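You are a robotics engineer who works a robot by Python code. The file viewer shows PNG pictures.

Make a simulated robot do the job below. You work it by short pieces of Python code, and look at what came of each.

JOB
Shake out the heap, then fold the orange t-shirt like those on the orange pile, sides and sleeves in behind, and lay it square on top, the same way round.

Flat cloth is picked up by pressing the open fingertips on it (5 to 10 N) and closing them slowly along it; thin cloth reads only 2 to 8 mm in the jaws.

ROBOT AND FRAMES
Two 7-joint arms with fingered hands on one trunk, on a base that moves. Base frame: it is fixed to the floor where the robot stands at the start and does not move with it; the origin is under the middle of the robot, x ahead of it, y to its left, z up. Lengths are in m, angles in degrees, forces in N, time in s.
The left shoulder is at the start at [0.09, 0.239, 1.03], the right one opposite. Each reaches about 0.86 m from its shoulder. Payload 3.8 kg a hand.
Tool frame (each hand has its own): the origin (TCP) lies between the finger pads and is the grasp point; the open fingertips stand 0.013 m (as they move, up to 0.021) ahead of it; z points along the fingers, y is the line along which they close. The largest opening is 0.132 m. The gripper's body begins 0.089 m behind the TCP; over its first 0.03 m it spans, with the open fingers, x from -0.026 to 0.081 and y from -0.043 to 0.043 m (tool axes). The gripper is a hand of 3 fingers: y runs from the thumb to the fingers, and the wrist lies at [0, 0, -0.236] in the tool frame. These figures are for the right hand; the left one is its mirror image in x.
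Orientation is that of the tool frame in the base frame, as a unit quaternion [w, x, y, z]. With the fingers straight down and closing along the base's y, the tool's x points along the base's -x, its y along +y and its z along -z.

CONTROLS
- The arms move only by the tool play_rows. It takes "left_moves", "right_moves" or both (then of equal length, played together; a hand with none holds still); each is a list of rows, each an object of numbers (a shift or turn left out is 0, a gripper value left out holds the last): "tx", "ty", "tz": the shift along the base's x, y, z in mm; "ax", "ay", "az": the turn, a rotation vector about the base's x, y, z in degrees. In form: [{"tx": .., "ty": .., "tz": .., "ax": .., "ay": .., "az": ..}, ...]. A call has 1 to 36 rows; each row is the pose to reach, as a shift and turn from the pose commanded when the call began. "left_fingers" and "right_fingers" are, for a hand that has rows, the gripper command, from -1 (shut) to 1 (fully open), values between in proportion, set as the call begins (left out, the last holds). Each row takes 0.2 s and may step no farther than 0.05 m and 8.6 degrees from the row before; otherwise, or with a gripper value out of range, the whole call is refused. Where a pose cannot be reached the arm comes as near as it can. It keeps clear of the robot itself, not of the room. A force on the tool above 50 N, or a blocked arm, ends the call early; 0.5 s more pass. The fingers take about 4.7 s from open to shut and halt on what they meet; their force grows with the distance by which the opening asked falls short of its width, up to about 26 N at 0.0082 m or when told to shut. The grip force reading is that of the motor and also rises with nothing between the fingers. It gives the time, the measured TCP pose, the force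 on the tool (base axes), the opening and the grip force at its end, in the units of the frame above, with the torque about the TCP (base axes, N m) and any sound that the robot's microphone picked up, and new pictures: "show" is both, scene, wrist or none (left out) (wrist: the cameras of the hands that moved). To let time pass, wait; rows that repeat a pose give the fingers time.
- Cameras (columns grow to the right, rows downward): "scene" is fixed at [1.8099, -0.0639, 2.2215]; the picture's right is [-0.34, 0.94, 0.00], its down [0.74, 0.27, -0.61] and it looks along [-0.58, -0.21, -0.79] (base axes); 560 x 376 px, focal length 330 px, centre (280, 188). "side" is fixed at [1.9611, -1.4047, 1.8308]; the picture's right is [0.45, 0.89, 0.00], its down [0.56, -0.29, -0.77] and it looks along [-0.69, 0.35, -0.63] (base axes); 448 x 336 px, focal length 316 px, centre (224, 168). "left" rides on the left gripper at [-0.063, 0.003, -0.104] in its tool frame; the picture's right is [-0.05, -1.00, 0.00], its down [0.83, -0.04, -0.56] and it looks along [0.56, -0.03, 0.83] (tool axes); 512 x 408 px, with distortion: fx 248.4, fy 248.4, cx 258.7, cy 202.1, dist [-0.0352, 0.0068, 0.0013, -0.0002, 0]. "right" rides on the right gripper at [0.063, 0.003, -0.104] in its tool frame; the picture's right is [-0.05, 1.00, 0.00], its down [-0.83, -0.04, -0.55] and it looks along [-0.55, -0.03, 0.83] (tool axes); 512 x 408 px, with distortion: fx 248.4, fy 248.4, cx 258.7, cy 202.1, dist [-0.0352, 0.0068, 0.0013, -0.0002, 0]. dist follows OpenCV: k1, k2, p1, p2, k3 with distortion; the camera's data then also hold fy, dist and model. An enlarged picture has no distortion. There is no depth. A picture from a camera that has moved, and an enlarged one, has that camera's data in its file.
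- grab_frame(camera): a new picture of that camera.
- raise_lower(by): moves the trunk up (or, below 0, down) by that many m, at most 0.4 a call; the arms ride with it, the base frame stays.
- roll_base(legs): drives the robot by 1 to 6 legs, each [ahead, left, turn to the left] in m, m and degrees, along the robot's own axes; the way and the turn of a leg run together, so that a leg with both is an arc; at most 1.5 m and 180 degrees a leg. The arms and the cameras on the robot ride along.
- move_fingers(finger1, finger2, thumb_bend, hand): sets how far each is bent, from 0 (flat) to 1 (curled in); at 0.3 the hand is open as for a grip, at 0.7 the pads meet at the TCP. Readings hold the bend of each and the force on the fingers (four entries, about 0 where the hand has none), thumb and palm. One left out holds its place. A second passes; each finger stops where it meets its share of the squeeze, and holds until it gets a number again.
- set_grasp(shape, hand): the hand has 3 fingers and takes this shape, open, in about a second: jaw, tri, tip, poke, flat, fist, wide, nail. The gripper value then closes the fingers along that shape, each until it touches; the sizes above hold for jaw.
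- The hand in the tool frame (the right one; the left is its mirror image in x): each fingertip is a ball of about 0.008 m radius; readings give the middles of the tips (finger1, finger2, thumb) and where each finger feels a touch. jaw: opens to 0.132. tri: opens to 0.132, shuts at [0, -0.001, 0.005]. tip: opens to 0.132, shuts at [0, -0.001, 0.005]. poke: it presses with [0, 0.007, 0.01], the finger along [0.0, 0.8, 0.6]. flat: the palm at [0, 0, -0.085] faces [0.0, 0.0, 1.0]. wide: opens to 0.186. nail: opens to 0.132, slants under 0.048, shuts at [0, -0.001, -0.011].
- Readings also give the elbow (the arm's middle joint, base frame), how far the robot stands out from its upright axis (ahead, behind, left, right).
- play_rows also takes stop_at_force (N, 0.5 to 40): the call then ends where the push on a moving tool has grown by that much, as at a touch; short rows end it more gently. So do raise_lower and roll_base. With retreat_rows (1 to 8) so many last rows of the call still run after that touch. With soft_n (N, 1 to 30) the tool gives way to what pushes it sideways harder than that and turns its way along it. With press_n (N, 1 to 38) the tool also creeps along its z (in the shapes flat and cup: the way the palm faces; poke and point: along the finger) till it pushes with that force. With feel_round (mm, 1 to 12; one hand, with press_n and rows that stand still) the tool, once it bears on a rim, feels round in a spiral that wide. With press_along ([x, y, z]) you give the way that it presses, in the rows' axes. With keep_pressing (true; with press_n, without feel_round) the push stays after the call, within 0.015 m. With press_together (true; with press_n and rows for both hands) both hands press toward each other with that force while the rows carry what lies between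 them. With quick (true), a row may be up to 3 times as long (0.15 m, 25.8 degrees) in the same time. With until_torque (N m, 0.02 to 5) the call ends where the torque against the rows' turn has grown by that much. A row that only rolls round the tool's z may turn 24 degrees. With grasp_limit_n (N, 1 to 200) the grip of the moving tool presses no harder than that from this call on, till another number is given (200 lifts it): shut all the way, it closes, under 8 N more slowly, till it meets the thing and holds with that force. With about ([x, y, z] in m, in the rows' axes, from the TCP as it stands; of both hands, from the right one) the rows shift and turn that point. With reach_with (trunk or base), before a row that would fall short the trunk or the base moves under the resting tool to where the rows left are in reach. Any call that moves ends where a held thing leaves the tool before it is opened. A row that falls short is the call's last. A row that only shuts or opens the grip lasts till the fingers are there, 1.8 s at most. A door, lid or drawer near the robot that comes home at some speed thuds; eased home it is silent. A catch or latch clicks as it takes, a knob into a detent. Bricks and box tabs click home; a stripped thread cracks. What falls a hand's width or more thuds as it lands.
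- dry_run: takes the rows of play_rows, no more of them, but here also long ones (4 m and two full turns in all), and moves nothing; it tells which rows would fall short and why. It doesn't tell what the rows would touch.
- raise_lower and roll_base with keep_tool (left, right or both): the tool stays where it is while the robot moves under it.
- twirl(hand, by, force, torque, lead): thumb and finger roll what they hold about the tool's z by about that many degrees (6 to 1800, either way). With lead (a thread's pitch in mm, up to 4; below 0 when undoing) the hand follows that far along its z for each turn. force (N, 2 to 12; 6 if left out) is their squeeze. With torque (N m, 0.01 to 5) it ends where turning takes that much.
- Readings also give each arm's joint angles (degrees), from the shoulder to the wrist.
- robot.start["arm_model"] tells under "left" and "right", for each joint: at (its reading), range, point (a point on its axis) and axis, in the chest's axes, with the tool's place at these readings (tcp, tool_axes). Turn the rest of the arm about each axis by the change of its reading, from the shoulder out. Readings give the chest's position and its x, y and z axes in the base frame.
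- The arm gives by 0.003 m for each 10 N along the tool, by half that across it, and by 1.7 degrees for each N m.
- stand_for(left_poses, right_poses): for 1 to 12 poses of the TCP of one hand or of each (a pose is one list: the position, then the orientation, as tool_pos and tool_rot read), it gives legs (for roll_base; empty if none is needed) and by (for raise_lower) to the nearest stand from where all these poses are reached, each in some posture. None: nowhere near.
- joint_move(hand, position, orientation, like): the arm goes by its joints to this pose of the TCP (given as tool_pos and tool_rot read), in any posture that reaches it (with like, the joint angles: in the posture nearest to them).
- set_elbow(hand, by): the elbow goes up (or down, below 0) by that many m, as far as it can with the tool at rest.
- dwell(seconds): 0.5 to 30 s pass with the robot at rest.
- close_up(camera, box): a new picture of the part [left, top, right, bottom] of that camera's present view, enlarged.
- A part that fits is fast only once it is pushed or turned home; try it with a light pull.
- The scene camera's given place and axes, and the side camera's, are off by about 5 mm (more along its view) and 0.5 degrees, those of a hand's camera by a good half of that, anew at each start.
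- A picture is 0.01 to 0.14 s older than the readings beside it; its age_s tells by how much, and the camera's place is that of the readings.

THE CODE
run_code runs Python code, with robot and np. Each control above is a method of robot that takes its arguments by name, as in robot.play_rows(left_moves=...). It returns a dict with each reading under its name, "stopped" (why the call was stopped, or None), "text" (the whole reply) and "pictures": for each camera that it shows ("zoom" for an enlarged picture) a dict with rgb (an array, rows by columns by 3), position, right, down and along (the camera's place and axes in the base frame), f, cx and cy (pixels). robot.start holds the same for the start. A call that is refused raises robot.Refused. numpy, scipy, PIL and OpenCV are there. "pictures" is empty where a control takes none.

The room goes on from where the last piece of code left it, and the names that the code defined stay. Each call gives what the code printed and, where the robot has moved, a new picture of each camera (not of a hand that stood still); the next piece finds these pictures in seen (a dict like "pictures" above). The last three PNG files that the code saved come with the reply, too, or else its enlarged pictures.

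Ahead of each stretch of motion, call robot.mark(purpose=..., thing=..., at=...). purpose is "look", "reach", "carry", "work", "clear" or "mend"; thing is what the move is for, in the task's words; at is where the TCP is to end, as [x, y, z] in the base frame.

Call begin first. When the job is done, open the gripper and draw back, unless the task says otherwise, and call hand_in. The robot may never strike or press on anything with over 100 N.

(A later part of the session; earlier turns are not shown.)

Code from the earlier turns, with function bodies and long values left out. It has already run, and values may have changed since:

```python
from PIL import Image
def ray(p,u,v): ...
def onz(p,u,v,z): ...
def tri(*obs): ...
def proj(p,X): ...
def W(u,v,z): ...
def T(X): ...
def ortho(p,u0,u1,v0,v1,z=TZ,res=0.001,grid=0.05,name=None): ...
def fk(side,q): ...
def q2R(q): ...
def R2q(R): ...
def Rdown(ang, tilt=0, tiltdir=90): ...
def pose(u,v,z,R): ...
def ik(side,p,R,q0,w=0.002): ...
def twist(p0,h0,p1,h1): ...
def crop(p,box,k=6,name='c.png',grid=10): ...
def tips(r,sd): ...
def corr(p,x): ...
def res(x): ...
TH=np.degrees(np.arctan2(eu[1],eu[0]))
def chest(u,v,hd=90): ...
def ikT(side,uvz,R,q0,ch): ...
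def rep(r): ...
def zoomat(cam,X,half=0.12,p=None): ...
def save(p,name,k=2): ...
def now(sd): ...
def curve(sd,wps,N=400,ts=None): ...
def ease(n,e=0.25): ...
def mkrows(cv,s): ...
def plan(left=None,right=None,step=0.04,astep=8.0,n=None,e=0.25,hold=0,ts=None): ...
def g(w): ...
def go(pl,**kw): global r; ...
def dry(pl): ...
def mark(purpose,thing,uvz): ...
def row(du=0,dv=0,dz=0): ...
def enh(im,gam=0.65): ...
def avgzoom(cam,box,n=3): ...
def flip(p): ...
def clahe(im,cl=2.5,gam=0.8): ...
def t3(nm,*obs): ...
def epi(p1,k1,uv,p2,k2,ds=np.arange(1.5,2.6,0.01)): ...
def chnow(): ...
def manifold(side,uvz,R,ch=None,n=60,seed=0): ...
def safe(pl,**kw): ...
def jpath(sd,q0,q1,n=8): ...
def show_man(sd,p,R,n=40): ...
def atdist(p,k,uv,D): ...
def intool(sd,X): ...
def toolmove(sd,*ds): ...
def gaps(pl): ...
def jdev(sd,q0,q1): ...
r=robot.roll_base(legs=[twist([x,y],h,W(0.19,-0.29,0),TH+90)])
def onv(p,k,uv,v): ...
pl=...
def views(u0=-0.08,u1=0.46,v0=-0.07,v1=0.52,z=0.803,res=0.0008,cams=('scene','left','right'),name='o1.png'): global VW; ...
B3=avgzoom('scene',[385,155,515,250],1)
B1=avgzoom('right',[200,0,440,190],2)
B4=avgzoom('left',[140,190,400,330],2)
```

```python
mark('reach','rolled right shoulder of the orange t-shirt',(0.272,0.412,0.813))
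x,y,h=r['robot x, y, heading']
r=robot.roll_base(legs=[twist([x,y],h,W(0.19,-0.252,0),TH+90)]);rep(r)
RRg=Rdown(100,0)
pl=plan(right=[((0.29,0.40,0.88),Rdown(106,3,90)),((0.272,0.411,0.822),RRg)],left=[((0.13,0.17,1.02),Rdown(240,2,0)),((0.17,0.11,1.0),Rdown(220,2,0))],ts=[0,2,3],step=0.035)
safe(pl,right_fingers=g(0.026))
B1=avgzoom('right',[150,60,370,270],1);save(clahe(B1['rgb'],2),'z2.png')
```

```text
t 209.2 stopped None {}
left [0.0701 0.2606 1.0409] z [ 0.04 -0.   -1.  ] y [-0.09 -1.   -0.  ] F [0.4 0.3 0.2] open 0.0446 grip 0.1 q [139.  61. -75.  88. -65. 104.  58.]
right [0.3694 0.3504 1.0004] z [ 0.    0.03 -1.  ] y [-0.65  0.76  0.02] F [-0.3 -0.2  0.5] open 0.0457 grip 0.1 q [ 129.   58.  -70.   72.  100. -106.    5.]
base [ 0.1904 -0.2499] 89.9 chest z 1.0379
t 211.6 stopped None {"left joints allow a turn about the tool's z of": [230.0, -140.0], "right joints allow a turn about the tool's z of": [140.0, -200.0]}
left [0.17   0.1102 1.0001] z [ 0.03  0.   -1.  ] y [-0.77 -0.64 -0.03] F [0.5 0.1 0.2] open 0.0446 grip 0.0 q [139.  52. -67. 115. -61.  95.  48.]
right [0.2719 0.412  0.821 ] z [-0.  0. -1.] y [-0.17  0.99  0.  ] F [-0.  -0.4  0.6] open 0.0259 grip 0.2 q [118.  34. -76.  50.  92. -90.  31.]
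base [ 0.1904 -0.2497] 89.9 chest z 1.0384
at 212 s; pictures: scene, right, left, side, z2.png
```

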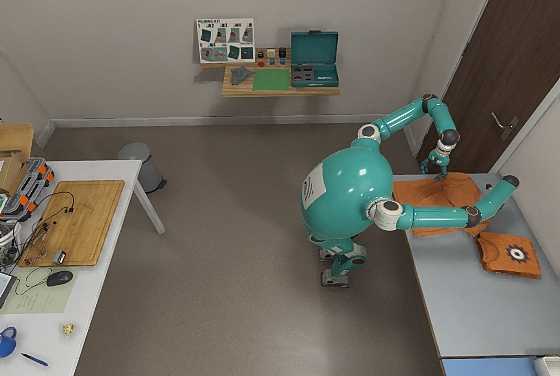

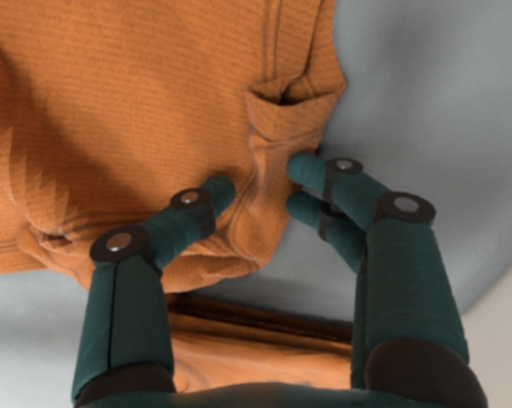

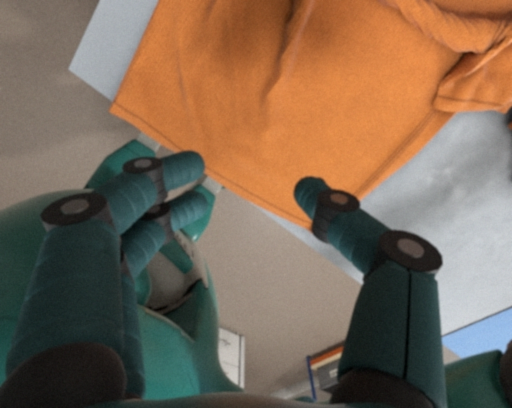

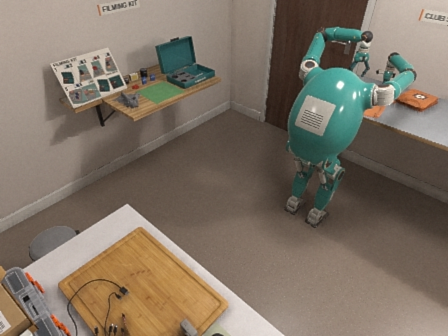

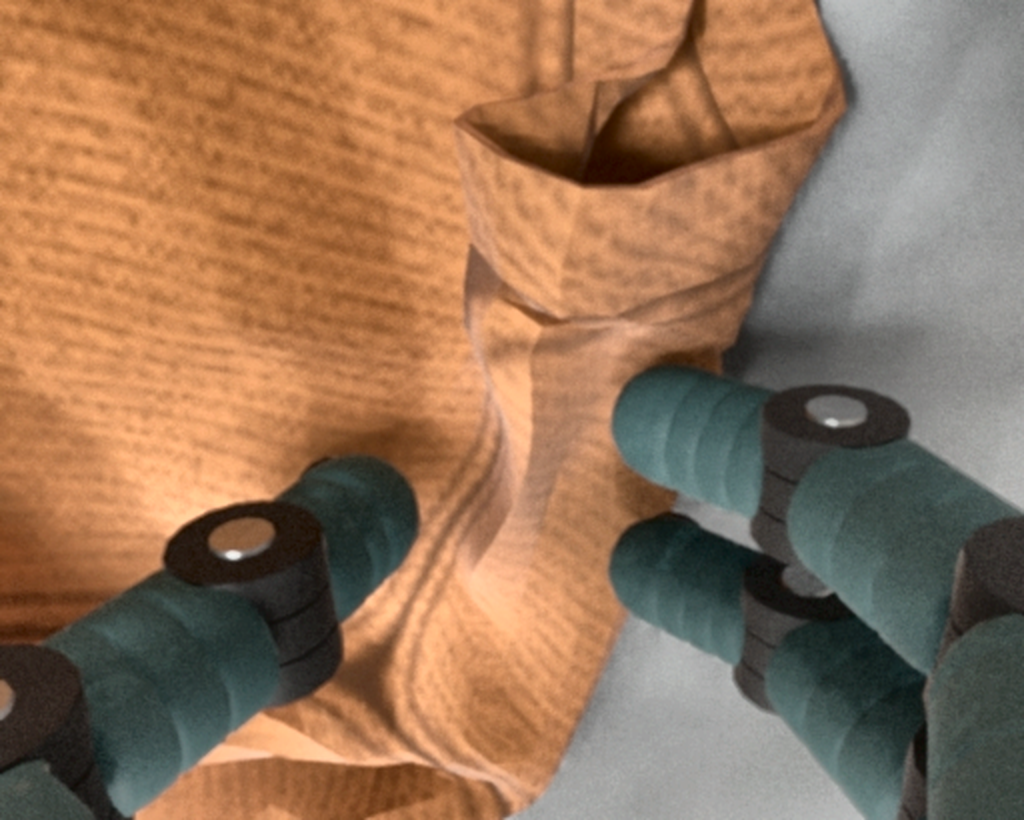

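```python
safe(plan(right=[((0.2725,0.407,0.8172),None)],step=0.004))
go(dict(right_moves=[{}]*2),right_fingers=-1)
B1=avgzoom('right',[150,60,370,270],1);save(clahe(B1['rgb'],2),'z1.png')
mark('work','orange t-shirt: draw the right shoulder flat',(0.285,0.466,0.82))
safe(plan(right=[((0.274,0.418,0.835),Rdown(100,2,90)),((0.281,0.448,0.836),Rdown(98,8,95)),((0.286,0.466,0.822),Rdown(96,11,95))],step=0.014))
B1=avgzoom('right',[60,0,420,300],1);save(clahe(B1['rgb'],2),'z2.png')
views(res=0.001,cams=('scene','left'))
```

```text
t 212.9 stopped None {"right joints allow a turn about the tool's z of": [140.0, -200.0]}
left [0.1698 0.1106 1.    ] z [ 0.03  0.   -1.  ] y [-0.76 -0.64 -0.03] F [0.4 0.2 0.4] open 0.0446 grip 0.1 q [139.  52. -67. 115. -61.  95.  48.]
right [0.2715 0.4066 0.8174] z [-0.  0. -1.] y [-0.17  0.99  0.  ] F [-0.2 -0.  -0.1] open 0.0259 grip 0.0 q [118.  36. -76.  52.  92. -90.  32.]
base [ 0.1904 -0.2497] 89.9 chest z 1.0384
t 215.0 stopped None {"right joints allow a turn about the tool's z of": [140.0, -200.0]}
left [0.1698 0.1105 1.    ] z [ 0.03  0.   -1.  ] y [-0.76 -0.64 -0.03] F [0.4 0.3 0.4] open 0.0446 grip 0.1 q [139.  52. -67. 115. -61.  95.  48.]
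right [0.2715 0.4066 0.8176] z [-0.  0. -1.] y [-0.17  0.99  0.  ] F [0.  0.  0.7] open 0.0 grip 26.2 q [118.  36. -76.  52.  92. -90.  32.]
base [ 0.1904 -0.2497] 89.9 chest z 1.0384
t 216.9 stopped None {"right joints allow a turn about the tool's z of": [140.0, -200.0]}
left [0.1697 0.1105 1.    ] z [ 0.03  0.   -1.  ] y [-0.76 -0.64 -0.03] F [0.4 0.3 0.4] open 0.0446 grip 0.1 q [139.  52. -67. 115. -61.  95.  48.]
right [0.2859 0.4656 0.8218] z [-0.01  0.19 -0.98] y [-0.1   0.98  0.19] F [-0.8 -0.2  0.2] open 0.0 grip 26.4 q [118.  35. -76.  47.  86. -81.  32.]
base [ 0.1904 -0.2497] 89.9 chest z 1.0384
at 217 s; pictures: scene, right, side, z1.png, z2.png, o1.png
```

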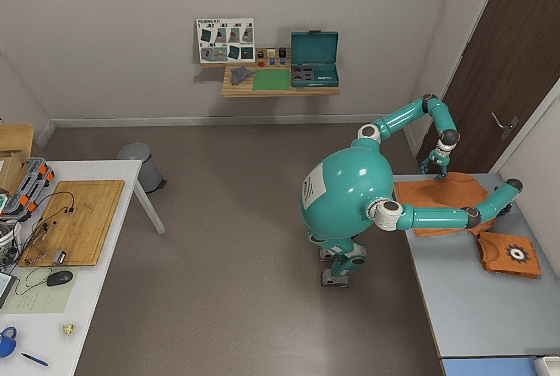

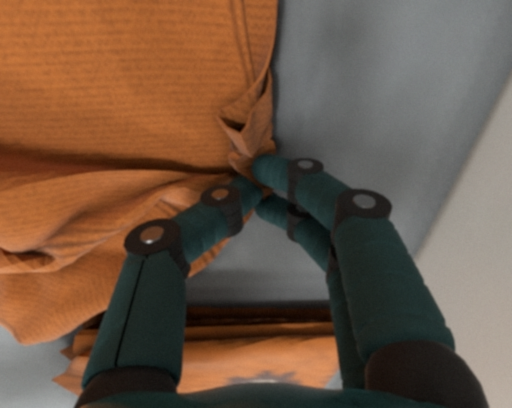

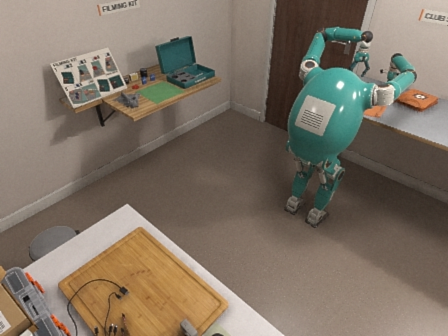

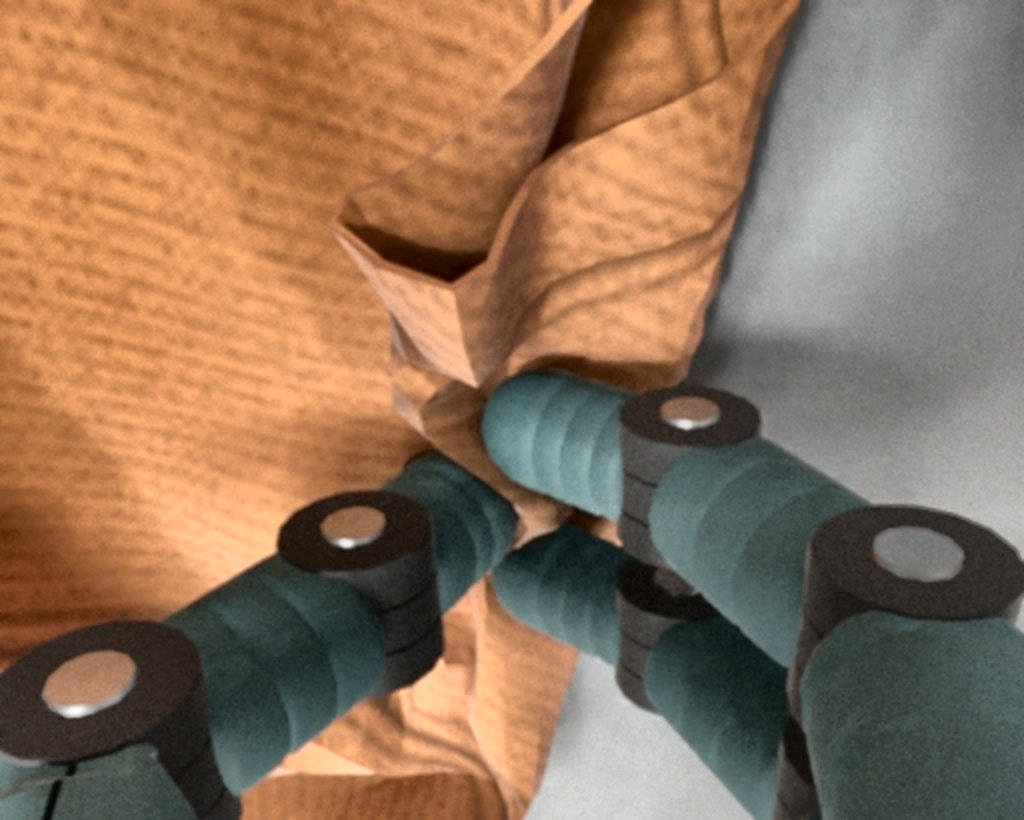

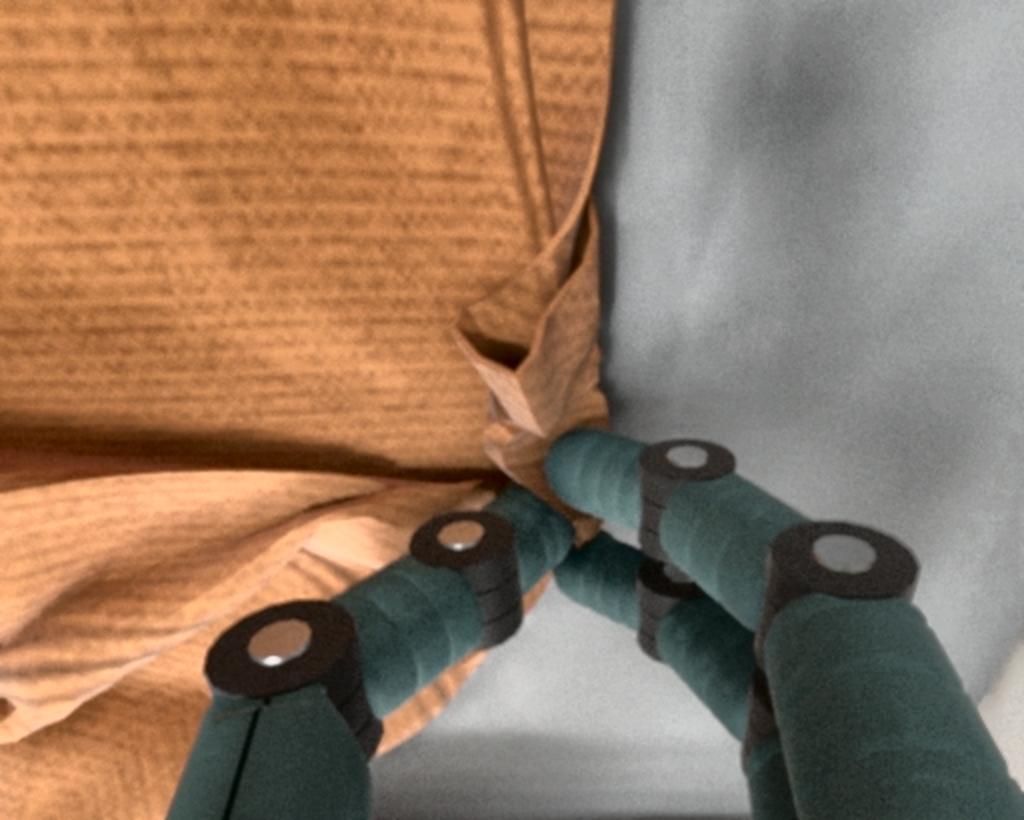

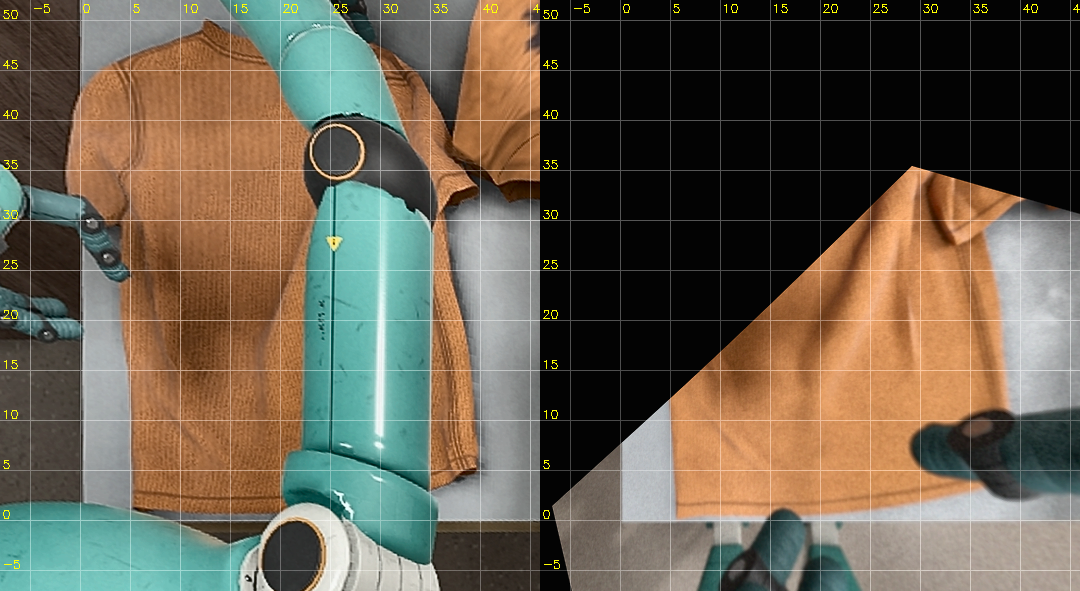

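```python
go(dict(right_moves=[{}]*1),right_fingers=g(0.028))
mark('reach','right sleeve of the orange t-shirt',(0.37,0.32,0.815))
safe(plan(right=[((0.288,0.468,0.865),None),((0.33,0.36,0.95),Rdown(130,2,90))],ts=[0,1,3],step=0.04))
B1=avgzoom('right',[120,0,450,250],2);save(clahe(B1['rgb'],2),'z2.png')
views(res=0.001)
```

```text
t 218.2 stopped None {"right joints allow a turn about the tool's z of": [140.0, -200.0]}
left [0.1698 0.1105 1.    ] z [ 0.03  0.   -1.  ] y [-0.76 -0.64 -0.03] F [0.6 0.3 0.4] open 0.0446 grip 0.1 q [139.  52. -67. 115. -61.  95.  48.]
right [0.286  0.4658 0.8221] z [-0.01  0.19 -0.98] y [-0.1   0.98  0.19] F [-0.3  0.4  0.1] open 0.0274 grip 0.1 q [118.  35. -76.  47.  86. -81.  32.]
base [ 0.1904 -0.2497] 89.9 chest z 1.0384
t 220.6 stopped None {"right joints allow a turn about the tool's z of": [160.0, -180.0]}
left [0.1699 0.1105 0.9998] z [ 0.03  0.   -1.  ] y [-0.76 -0.64 -0.03] F [0.6 0.3 0.2] open 0.0446 grip 0.0 q [139.  52. -67. 115. -61.  96.  48.]
right [0.3309 0.3602 0.95  ] z [-0.    0.03 -1.  ] y [-0.64  0.76  0.03] F [0.  0.1 0.1] open 0.0274 grip 0.0 q [ 126.   53.  -72.   73.   98. -100.    9.]
base [ 0.1904 -0.2497] 89.9 chest z 1.0366
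at 221 s; pictures: scene, right, side, z2.png, o1.png
```

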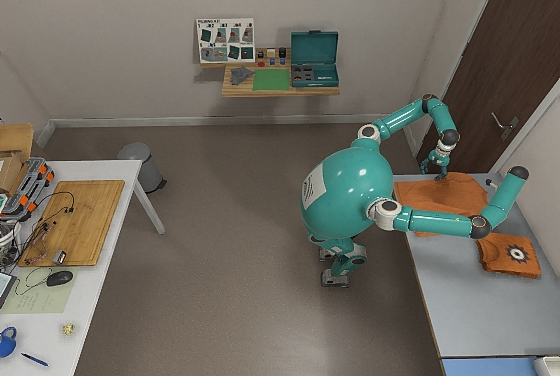

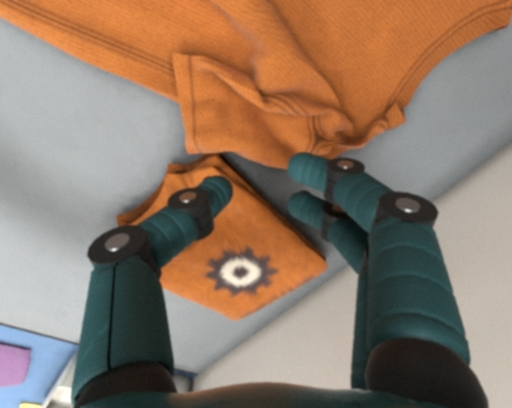

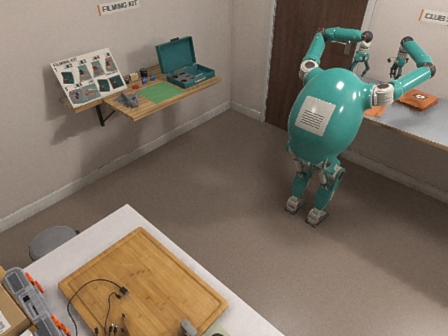

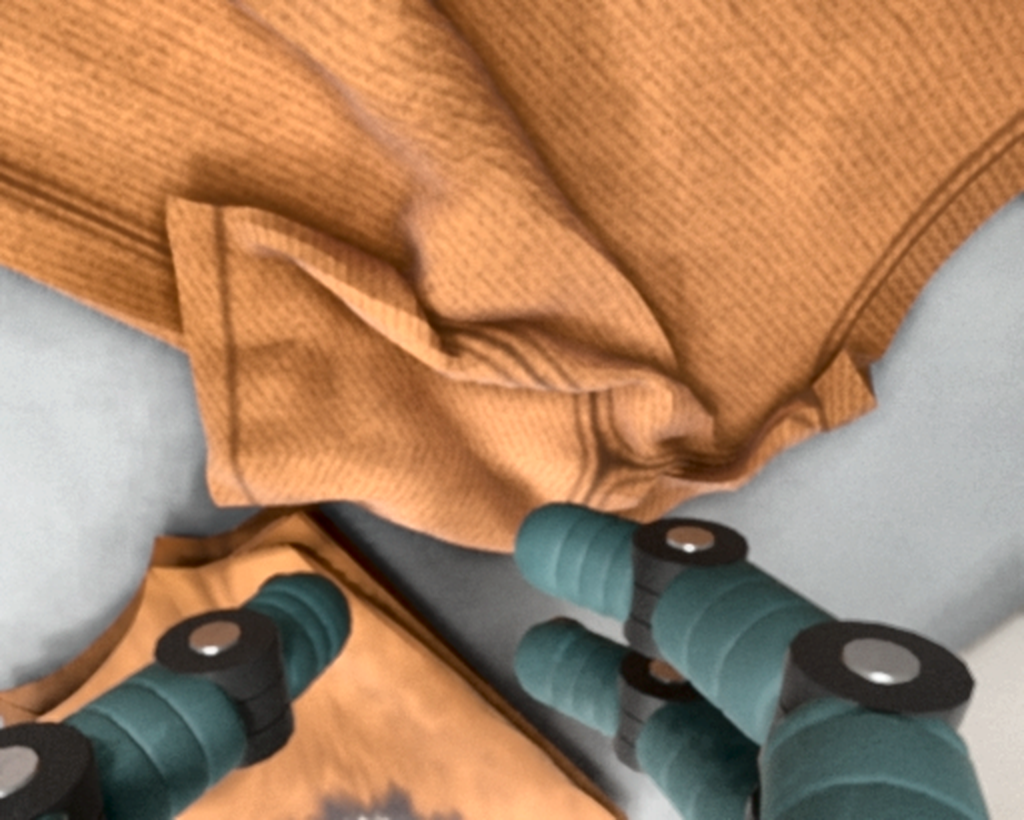

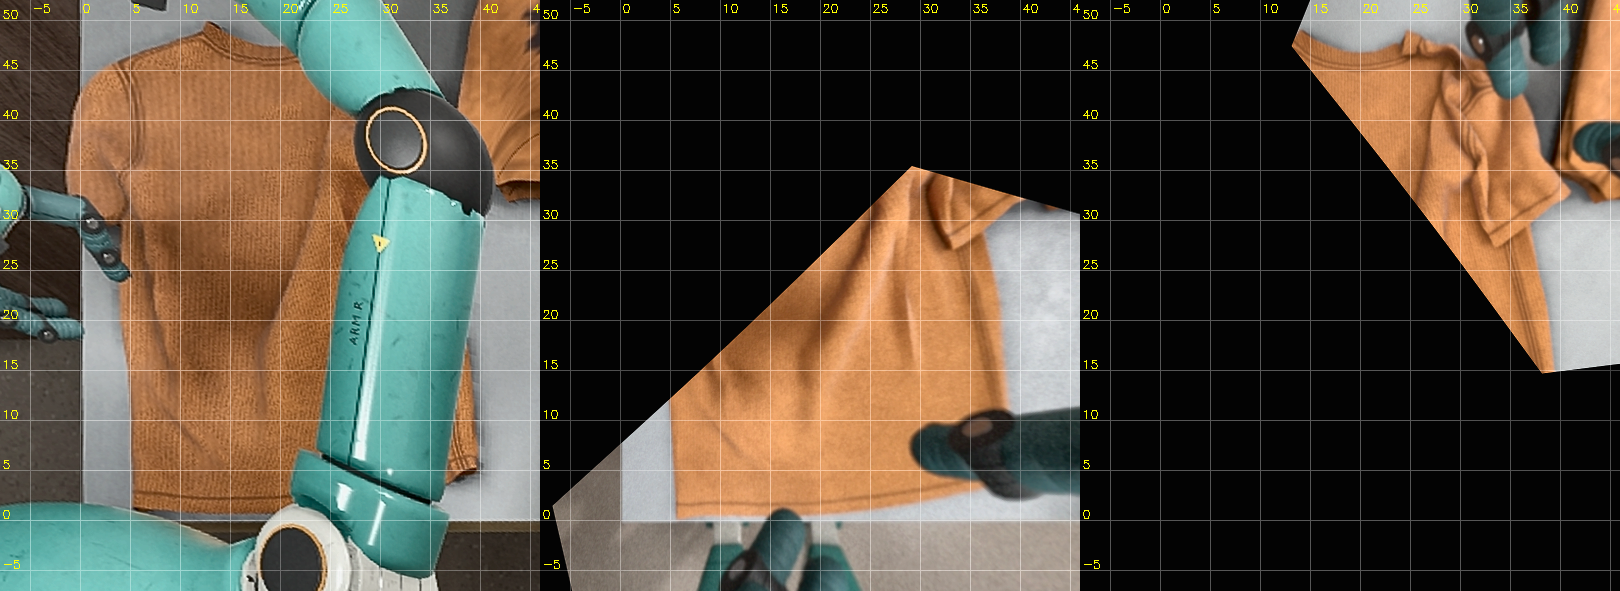

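```python
for nm,uv,z in [('cuff top',(215,503),0.809),('cuff low',(168,198),0.809),('pile corner',(305,510),0.80),('junction',(600,462),0.812),('tipB',(845,350),0.812),('edge',(185,350),0.802),('edge2',(0,268),0.802)]:
    print(nm,T(onz(B1,uv[0]/2,uv[1]/2,z)))
RRg=Rdown(128);RLg=Rdown(185)
GR=np.array([0.379,0.321,0.826]);GL=np.array([0.384,0.071,0.826])
pl=plan(right=[(GR+[-0.005,0.005,0.05],RRg),(GR,RRg)],left=[(GL+[-0.025,0.003,0.06],Rdown(190,3,0)),(GL,RLg)],ts=[0,3,4.2],step=0.035)
mark('reach','right side of the orange t-shirt (cuff and hem)',GR)
safe(pl,right_fingers=g(0.028),left_fingers=g(0.032))
B4=avgzoom('left',[150,80,370,270],1);B1=avgzoom('right',[150,80,370,270],1)
save(clahe(B4['rgb'],2),'z1.png');save(clahe(B1['rgb'],2),'z2.png')
```

```text
cuff top [0.4071 0.3282 0.809 ]
cuff low [0.3336 0.2747 0.809 ]
pile corner [0.3948 0.3561 0.8   ]
junction [0.3154 0.4249 0.812 ]
tipB [0.2432 0.4612 0.812 ]
edge [0.3697 0.2962 0.802 ]
edge2 [0.3814 0.2418 0.802 ]
t 223.4 stopped None {"left joints allow a turn about the tool's z of": [190.0, -150.0], "right joints allow a turn about the tool's z of": [160.0, -180.0]}
left [0.3843 0.0719 0.8257] z [-0. -0. -1.] y [-1.   -0.09  0.  ] F [0.6 0.4 0.2] open 0.032 grip 0.0 q [132.   9. -80.  89. -81.  83.  23.]
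right [0.3781 0.3204 0.8258] z [-0. -0. -1.] y [-0.62  0.79  0.  ] F [-0.1 -0.4  0.4] open 0.0274 grip 0.0 q [112.  63. -74.  90.  94. -89.  15.]
base [ 0.1904 -0.2497] 89.9 chest z 1.0378
at 224 s; pictures: scene, right, left, side, z1.png, z2.png
```

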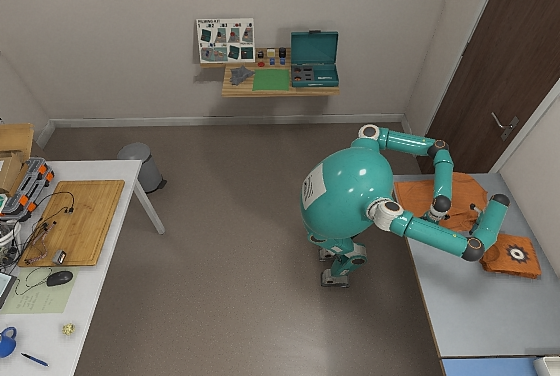

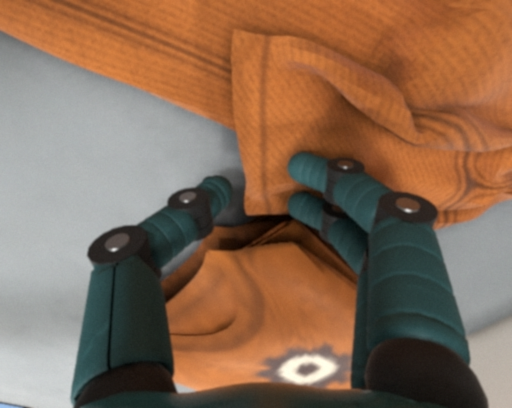

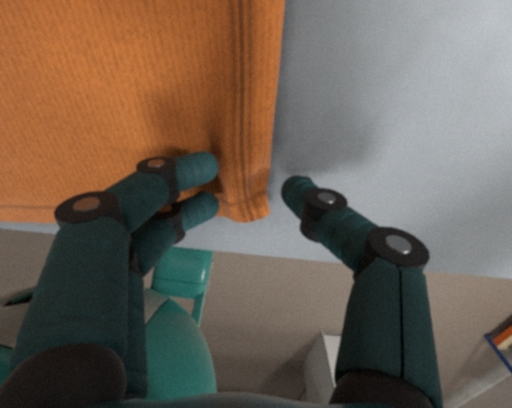

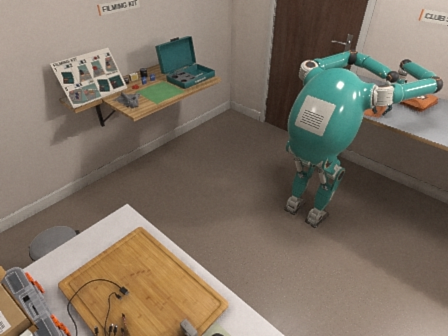

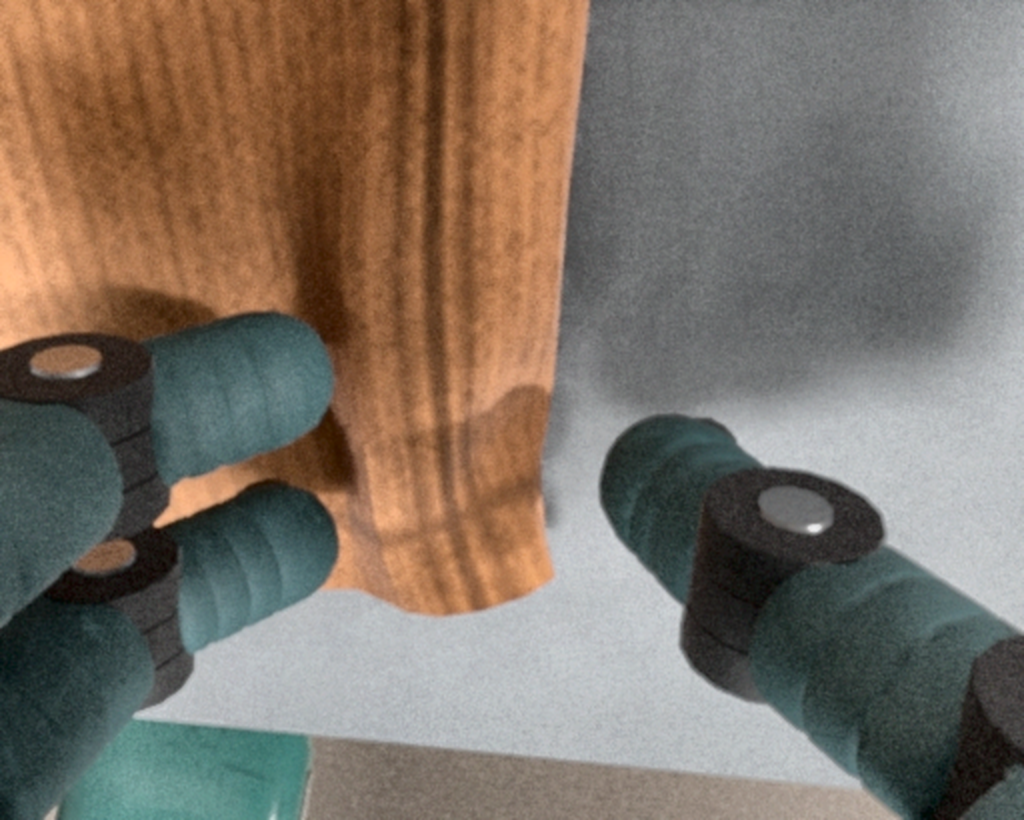

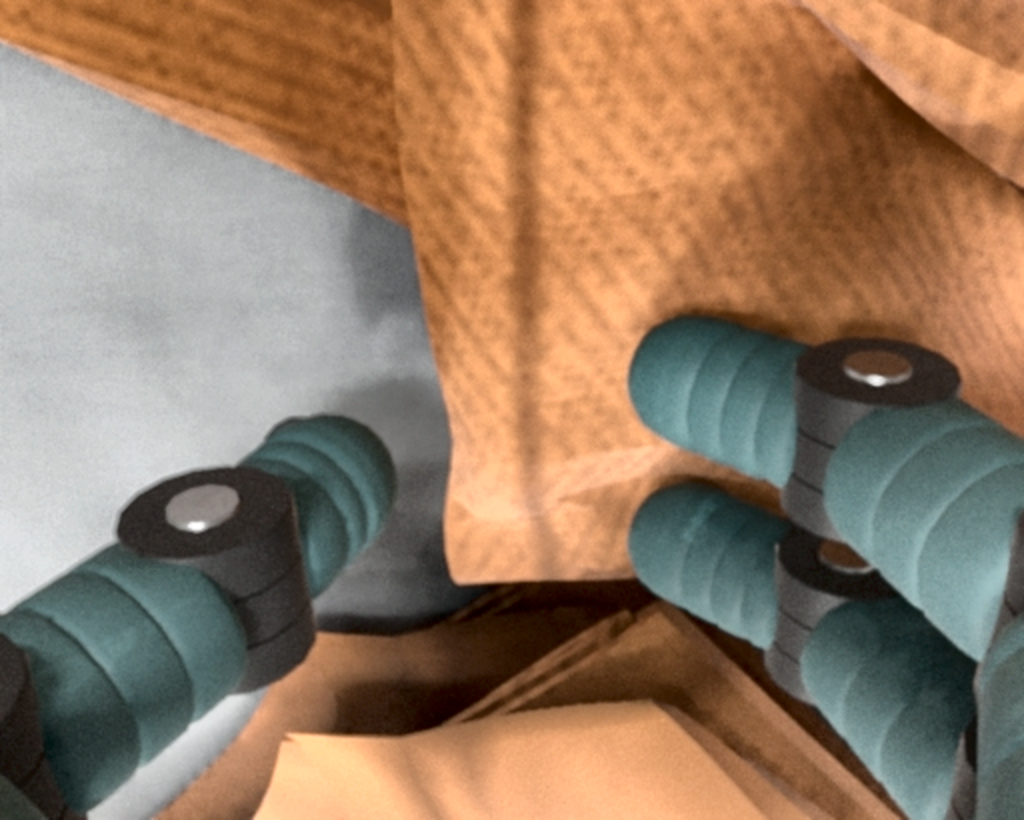

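```python
import inspect
rep(r)
views(-0.05,0.70,-0.05,0.65,0.80,0.001,('scene',))
pl_=robot.grab_frame(camera='left'); pr_=robot.grab_frame(camera='right')
im=np.hstack([pl_['pictures']['left']['rgb'],pr_['pictures']['right']['rgb']])
save(im,'hands.png',k=1)
```

```text
t 223.4 stopped None {"left joints allow a turn about the tool's z of": [190.0, -150.0], "right joints allow a turn about the tool's z of": [160.0, -180.0]}
left [0.3843 0.0719 0.8257] z [-0. -0. -1.] y [-1.   -0.09  0.  ] F [0.6 0.4 0.2] open 0.032 grip 0.0 q [132.   9. -80.  89. -81.  83.  23.]
right [0.3781 0.3204 0.8258] z [-0. -0. -1.] y [-0.62  0.79  0.  ] F [-0.1 -0.4  0.4] open 0.0274 grip 0.0 q [112.  63. -74.  90.  94. -89.  15.]
base [ 0.1904 -0.2497] 89.9 chest z 1.0378
at 224 s; pictures: o1.png, hands.png
```

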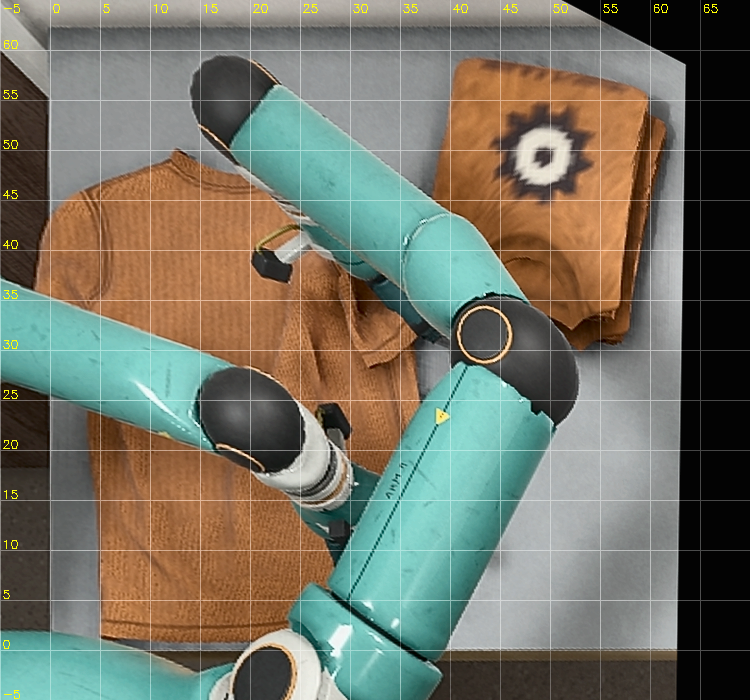

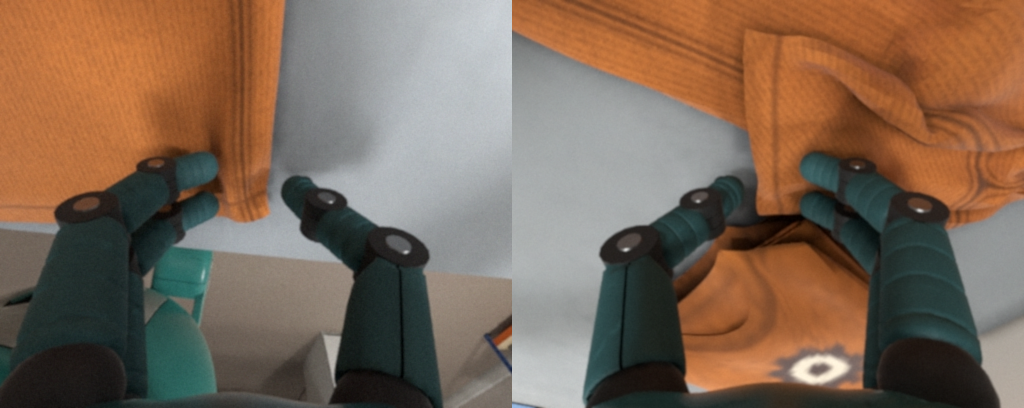

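```python
mark('reach','right side of the orange t-shirt (hem corner and cuff)',(0.375,0.318,0.815))
pl=plan(left=[((0.384,0.072,0.817),None)],right=[((0.375,0.318,0.817),None)],n=2)
safe(pl)
go(dict(left_moves=[{}]*6,right_moves=[{}]*6),press_n=5,press_along=[0,0,-1])
go(dict(left_moves=[{}]*9,right_moves=[{}]*9),press_n=5,press_along=[0,0,-1],left_fingers=-1,right_fingers=-1)
a=avgzoom('left',[150,80,370,270],2); b_=avgzoom('right',[150,80,370,270],2)
save(np.hstack([a['rgb'],b_['rgb']]),'z.png',k=1)
```

```text
t 224.3 stopped None {"left joints allow a turn about the tool's z of": [190.0, -150.0], "right joints allow a turn about the tool's z of": [150.0, -180.0]}
left [0.3844 0.0712 0.8176] z [-0. -0. -1.] y [-1.   -0.09  0.  ] F [0.5 0.4 0.2] open 0.032 grip 0.1 q [132.   8. -81.  89. -82.  83.  23.]
right [0.3754 0.3181 0.8167] z [-0. -0. -1.] y [-0.62  0.79  0.  ] F [-0.2  0.2  0. ] open 0.0274 grip 0.1 q [111.  62. -74.  91.  94. -88.  15.]
base [ 0.1904 -0.2497] 89.9 chest z 1.0379
t 225.9 stopped None {"left joints allow a turn about the tool's z of": [190.0, -150.0], "right joints allow a turn about the tool's z of": [150.0, -180.0]}
left [0.384  0.0712 0.8136] z [-0. -0. -1.] y [-1.   -0.09  0.  ] F [0.  0.9 5.9] open 0.0317 grip 0.1 q [131.   8. -82.  89. -82.  82.  23.]
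right [0.3753 0.3188 0.8129] z [-0.  0. -1.] y [-0.62  0.79  0.  ] F [0.5 0.7 3.6] open 0.0281 grip 0.1 q [110.  62. -74.  91.  93. -88.  15.]
base [ 0.1904 -0.2497] 89.9 chest z 1.0379
t 229.7 stopped None {"left joints allow a turn about the tool's z of": [190.0, -150.0], "right joints allow a turn about the tool's z of": [150.0, -180.0]}
left [0.3835 0.0713 0.8141] z [ 0. -0. -1.] y [-1.   -0.09 -0.  ] F [-0.1  0.6  5. ] open 0.0 grip 25.6 q [131.   8. -81.  89. -82.  82.  23.]
right [0.3748 0.3188 0.8134] z [-0.  0. -1.] y [-0.62  0.79  0.  ] F [-0.6 -0.2  5.6] open 0.0 grip 26.6 q [110.  62. -74.  91.  93. -88.  15.]
base [ 0.1904 -0.2497] 89.9 chest z 1.0378
at 230 s; pictures: scene, right, left, side, z.png
```

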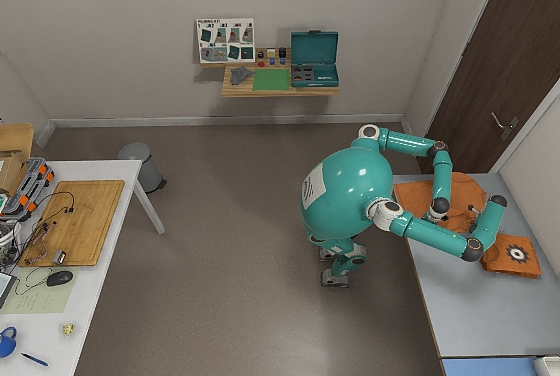

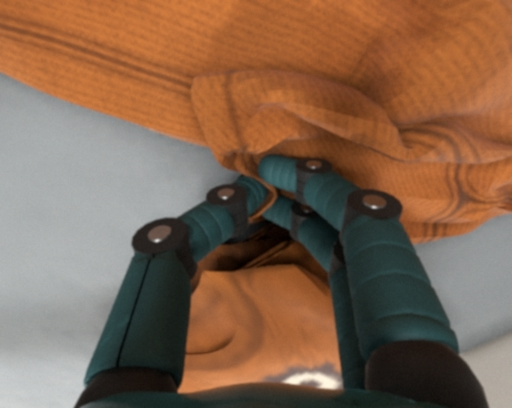

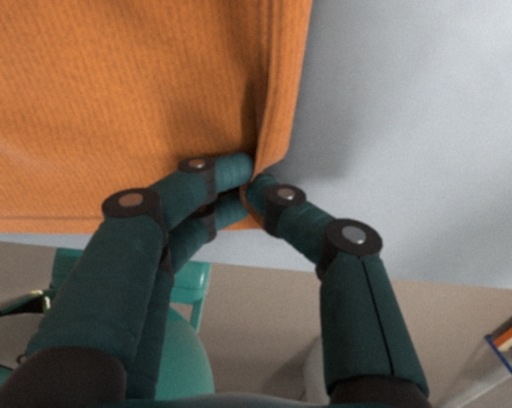

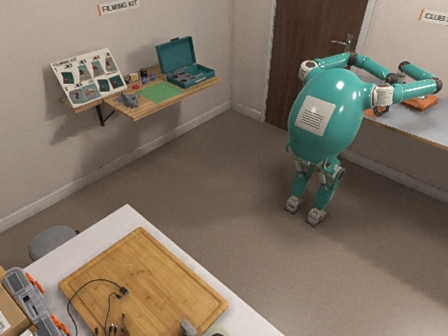

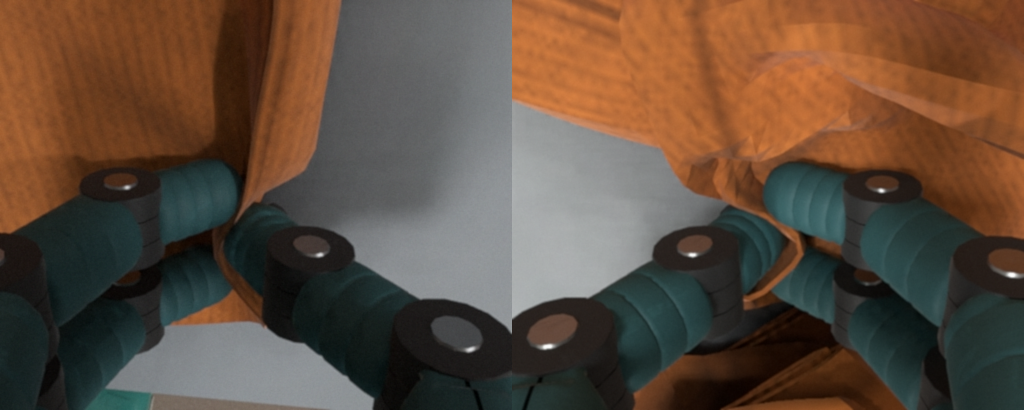

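```python
mark('work','fold the right side and sleeve of the orange t-shirt in behind',(0.159,0.336,0.83))
pl=plan(left=[((0.377,0.072,0.840),Rdown(185,0,5)),((0.345,0.072,0.864),Rdown(185,8,5)),((0.315,0.072,0.867),Rdown(185,14,5))],
        right=[((0.378,0.335,0.865),Rdown(140)),((0.340,0.350,0.912),Rdown(160,5,5)),((0.275,0.350,0.925),Rdown(182,12,5))],step=0.02,astep=6)
print(len(pl['left_moves']),gaps(pl))
safe(pl)
views(-0.05,0.60,-0.05,0.60,0.80,0.0012)
```

```text
14 [0.25  0.254 0.26  0.266 0.272 0.277 0.281 0.283 0.283 0.284 0.285 0.286
 0.286 0.287]
t 233.0 stopped None {"left joints allow a turn about the tool's z of": [200.0, -140.0], "right joints allow a turn about the tool's z of": [210.0, -130.0]}
left [0.3155 0.0719 0.8645] z [ 0.24  0.02 -0.97] y [-0.97 -0.09 -0.24] F [ 0.7  0.2 -0.1] open 0.0 grip 25.8 q [128.  30. -75. 116. -87.  75.  30.]
right [0.2753 0.3491 0.9223] z [ 0.21  0.02 -0.98] y [-0.98 -0.03 -0.21] F [ 0.2 -0.1 -0.1] open 0.0 grip 24.1 q [ 130.   40.  -80.   68.   95. -104.  -37.]
base [ 0.1904 -0.2497] 89.9 chest z 1.0386
at 235 s; pictures: scene, right, left, side, o1.png
```

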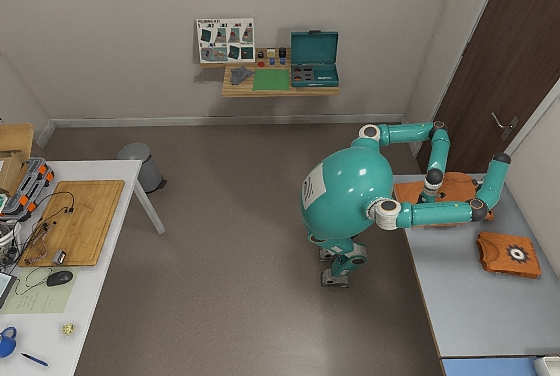

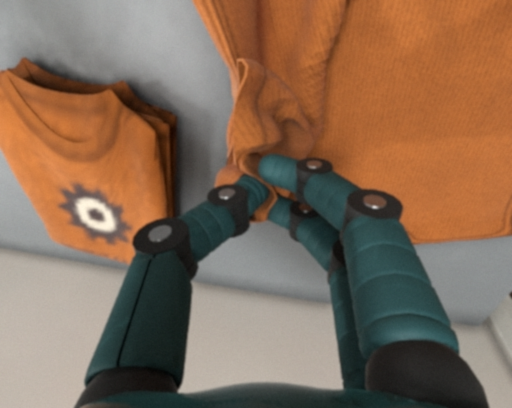

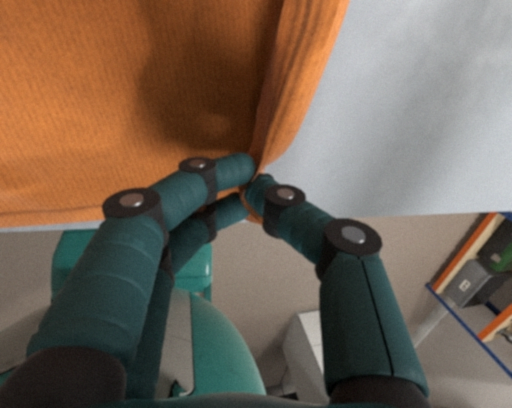

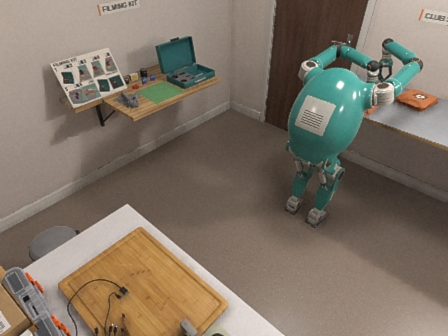

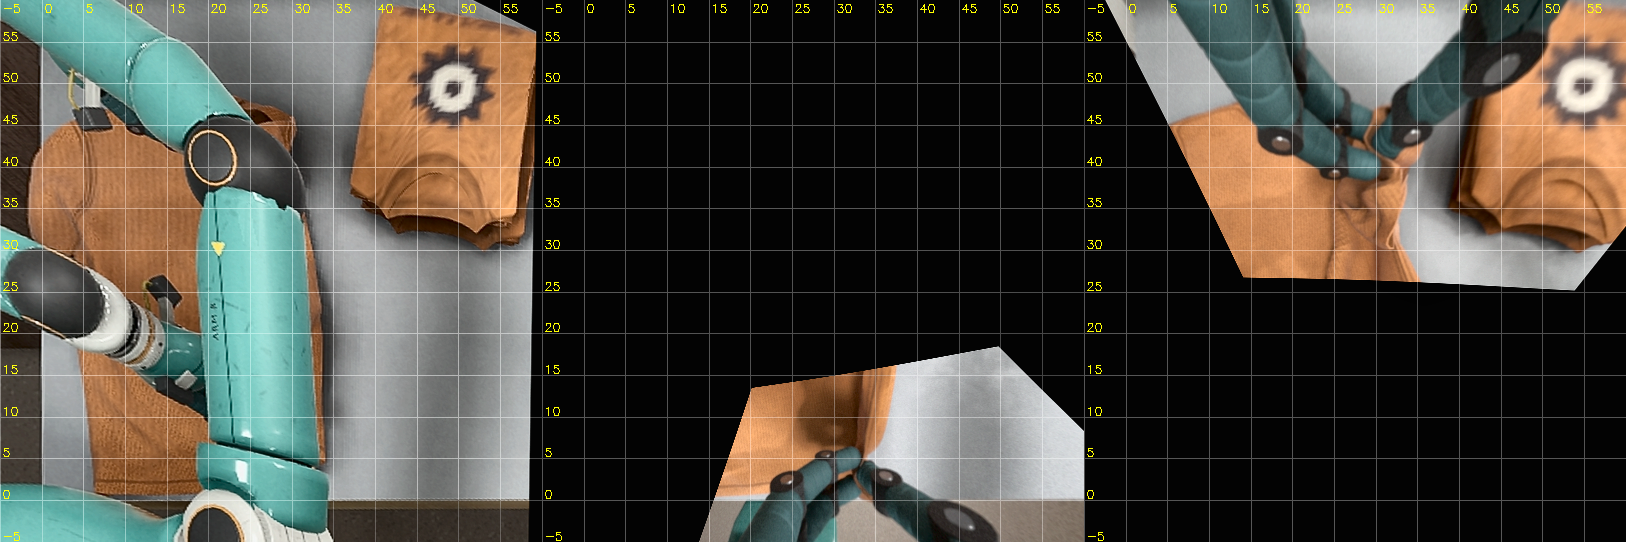

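```python
pl=plan(left=[((0.290,0.072,0.856),Rdown(185,22,5)),((0.266,0.072,0.830),Rdown(185,30,5))],
        right=[((0.215,0.345,0.895),Rdown(198,20,10)),((0.170,0.338,0.842),Rdown(210,28,15))],step=0.02,astep=6)
print(len(pl['left_moves']),gaps(pl))
safe(pl)
views(-0.05,0.60,-0.05,0.60,0.80,0.0012)
```

```text
10 [0.286 0.286 0.286 0.286 0.285 0.285 0.285 0.284 0.283 0.283]
t 243.0 stopped None {"left joints allow a turn about the tool's z of": [280.0, -160.0], "right joints allow a turn about the tool's z of": [230.0, -110.0]}
left [0.2657 0.0717 0.8306] z [ 0.5   0.05 -0.87] y [-0.86 -0.07 -0.5 ] F [0.9 0.1 0.1] open 0.0 grip 26.1 q [ 114.   47.  -76.  136. -107.   62.   34.]
right [0.1707 0.3383 0.8417] z [ 0.46  0.12 -0.88] y [-0.76 -0.47 -0.46] F [-0.1 -0.1  0.6] open 0.0 grip 26.2 q [ 129.   13.  -88.   49.   84. -105.  -59.]
base [ 0.1904 -0.2497] 89.9 chest z 1.0374
at 243 s; pictures: scene, right, left, side, o1.png
```

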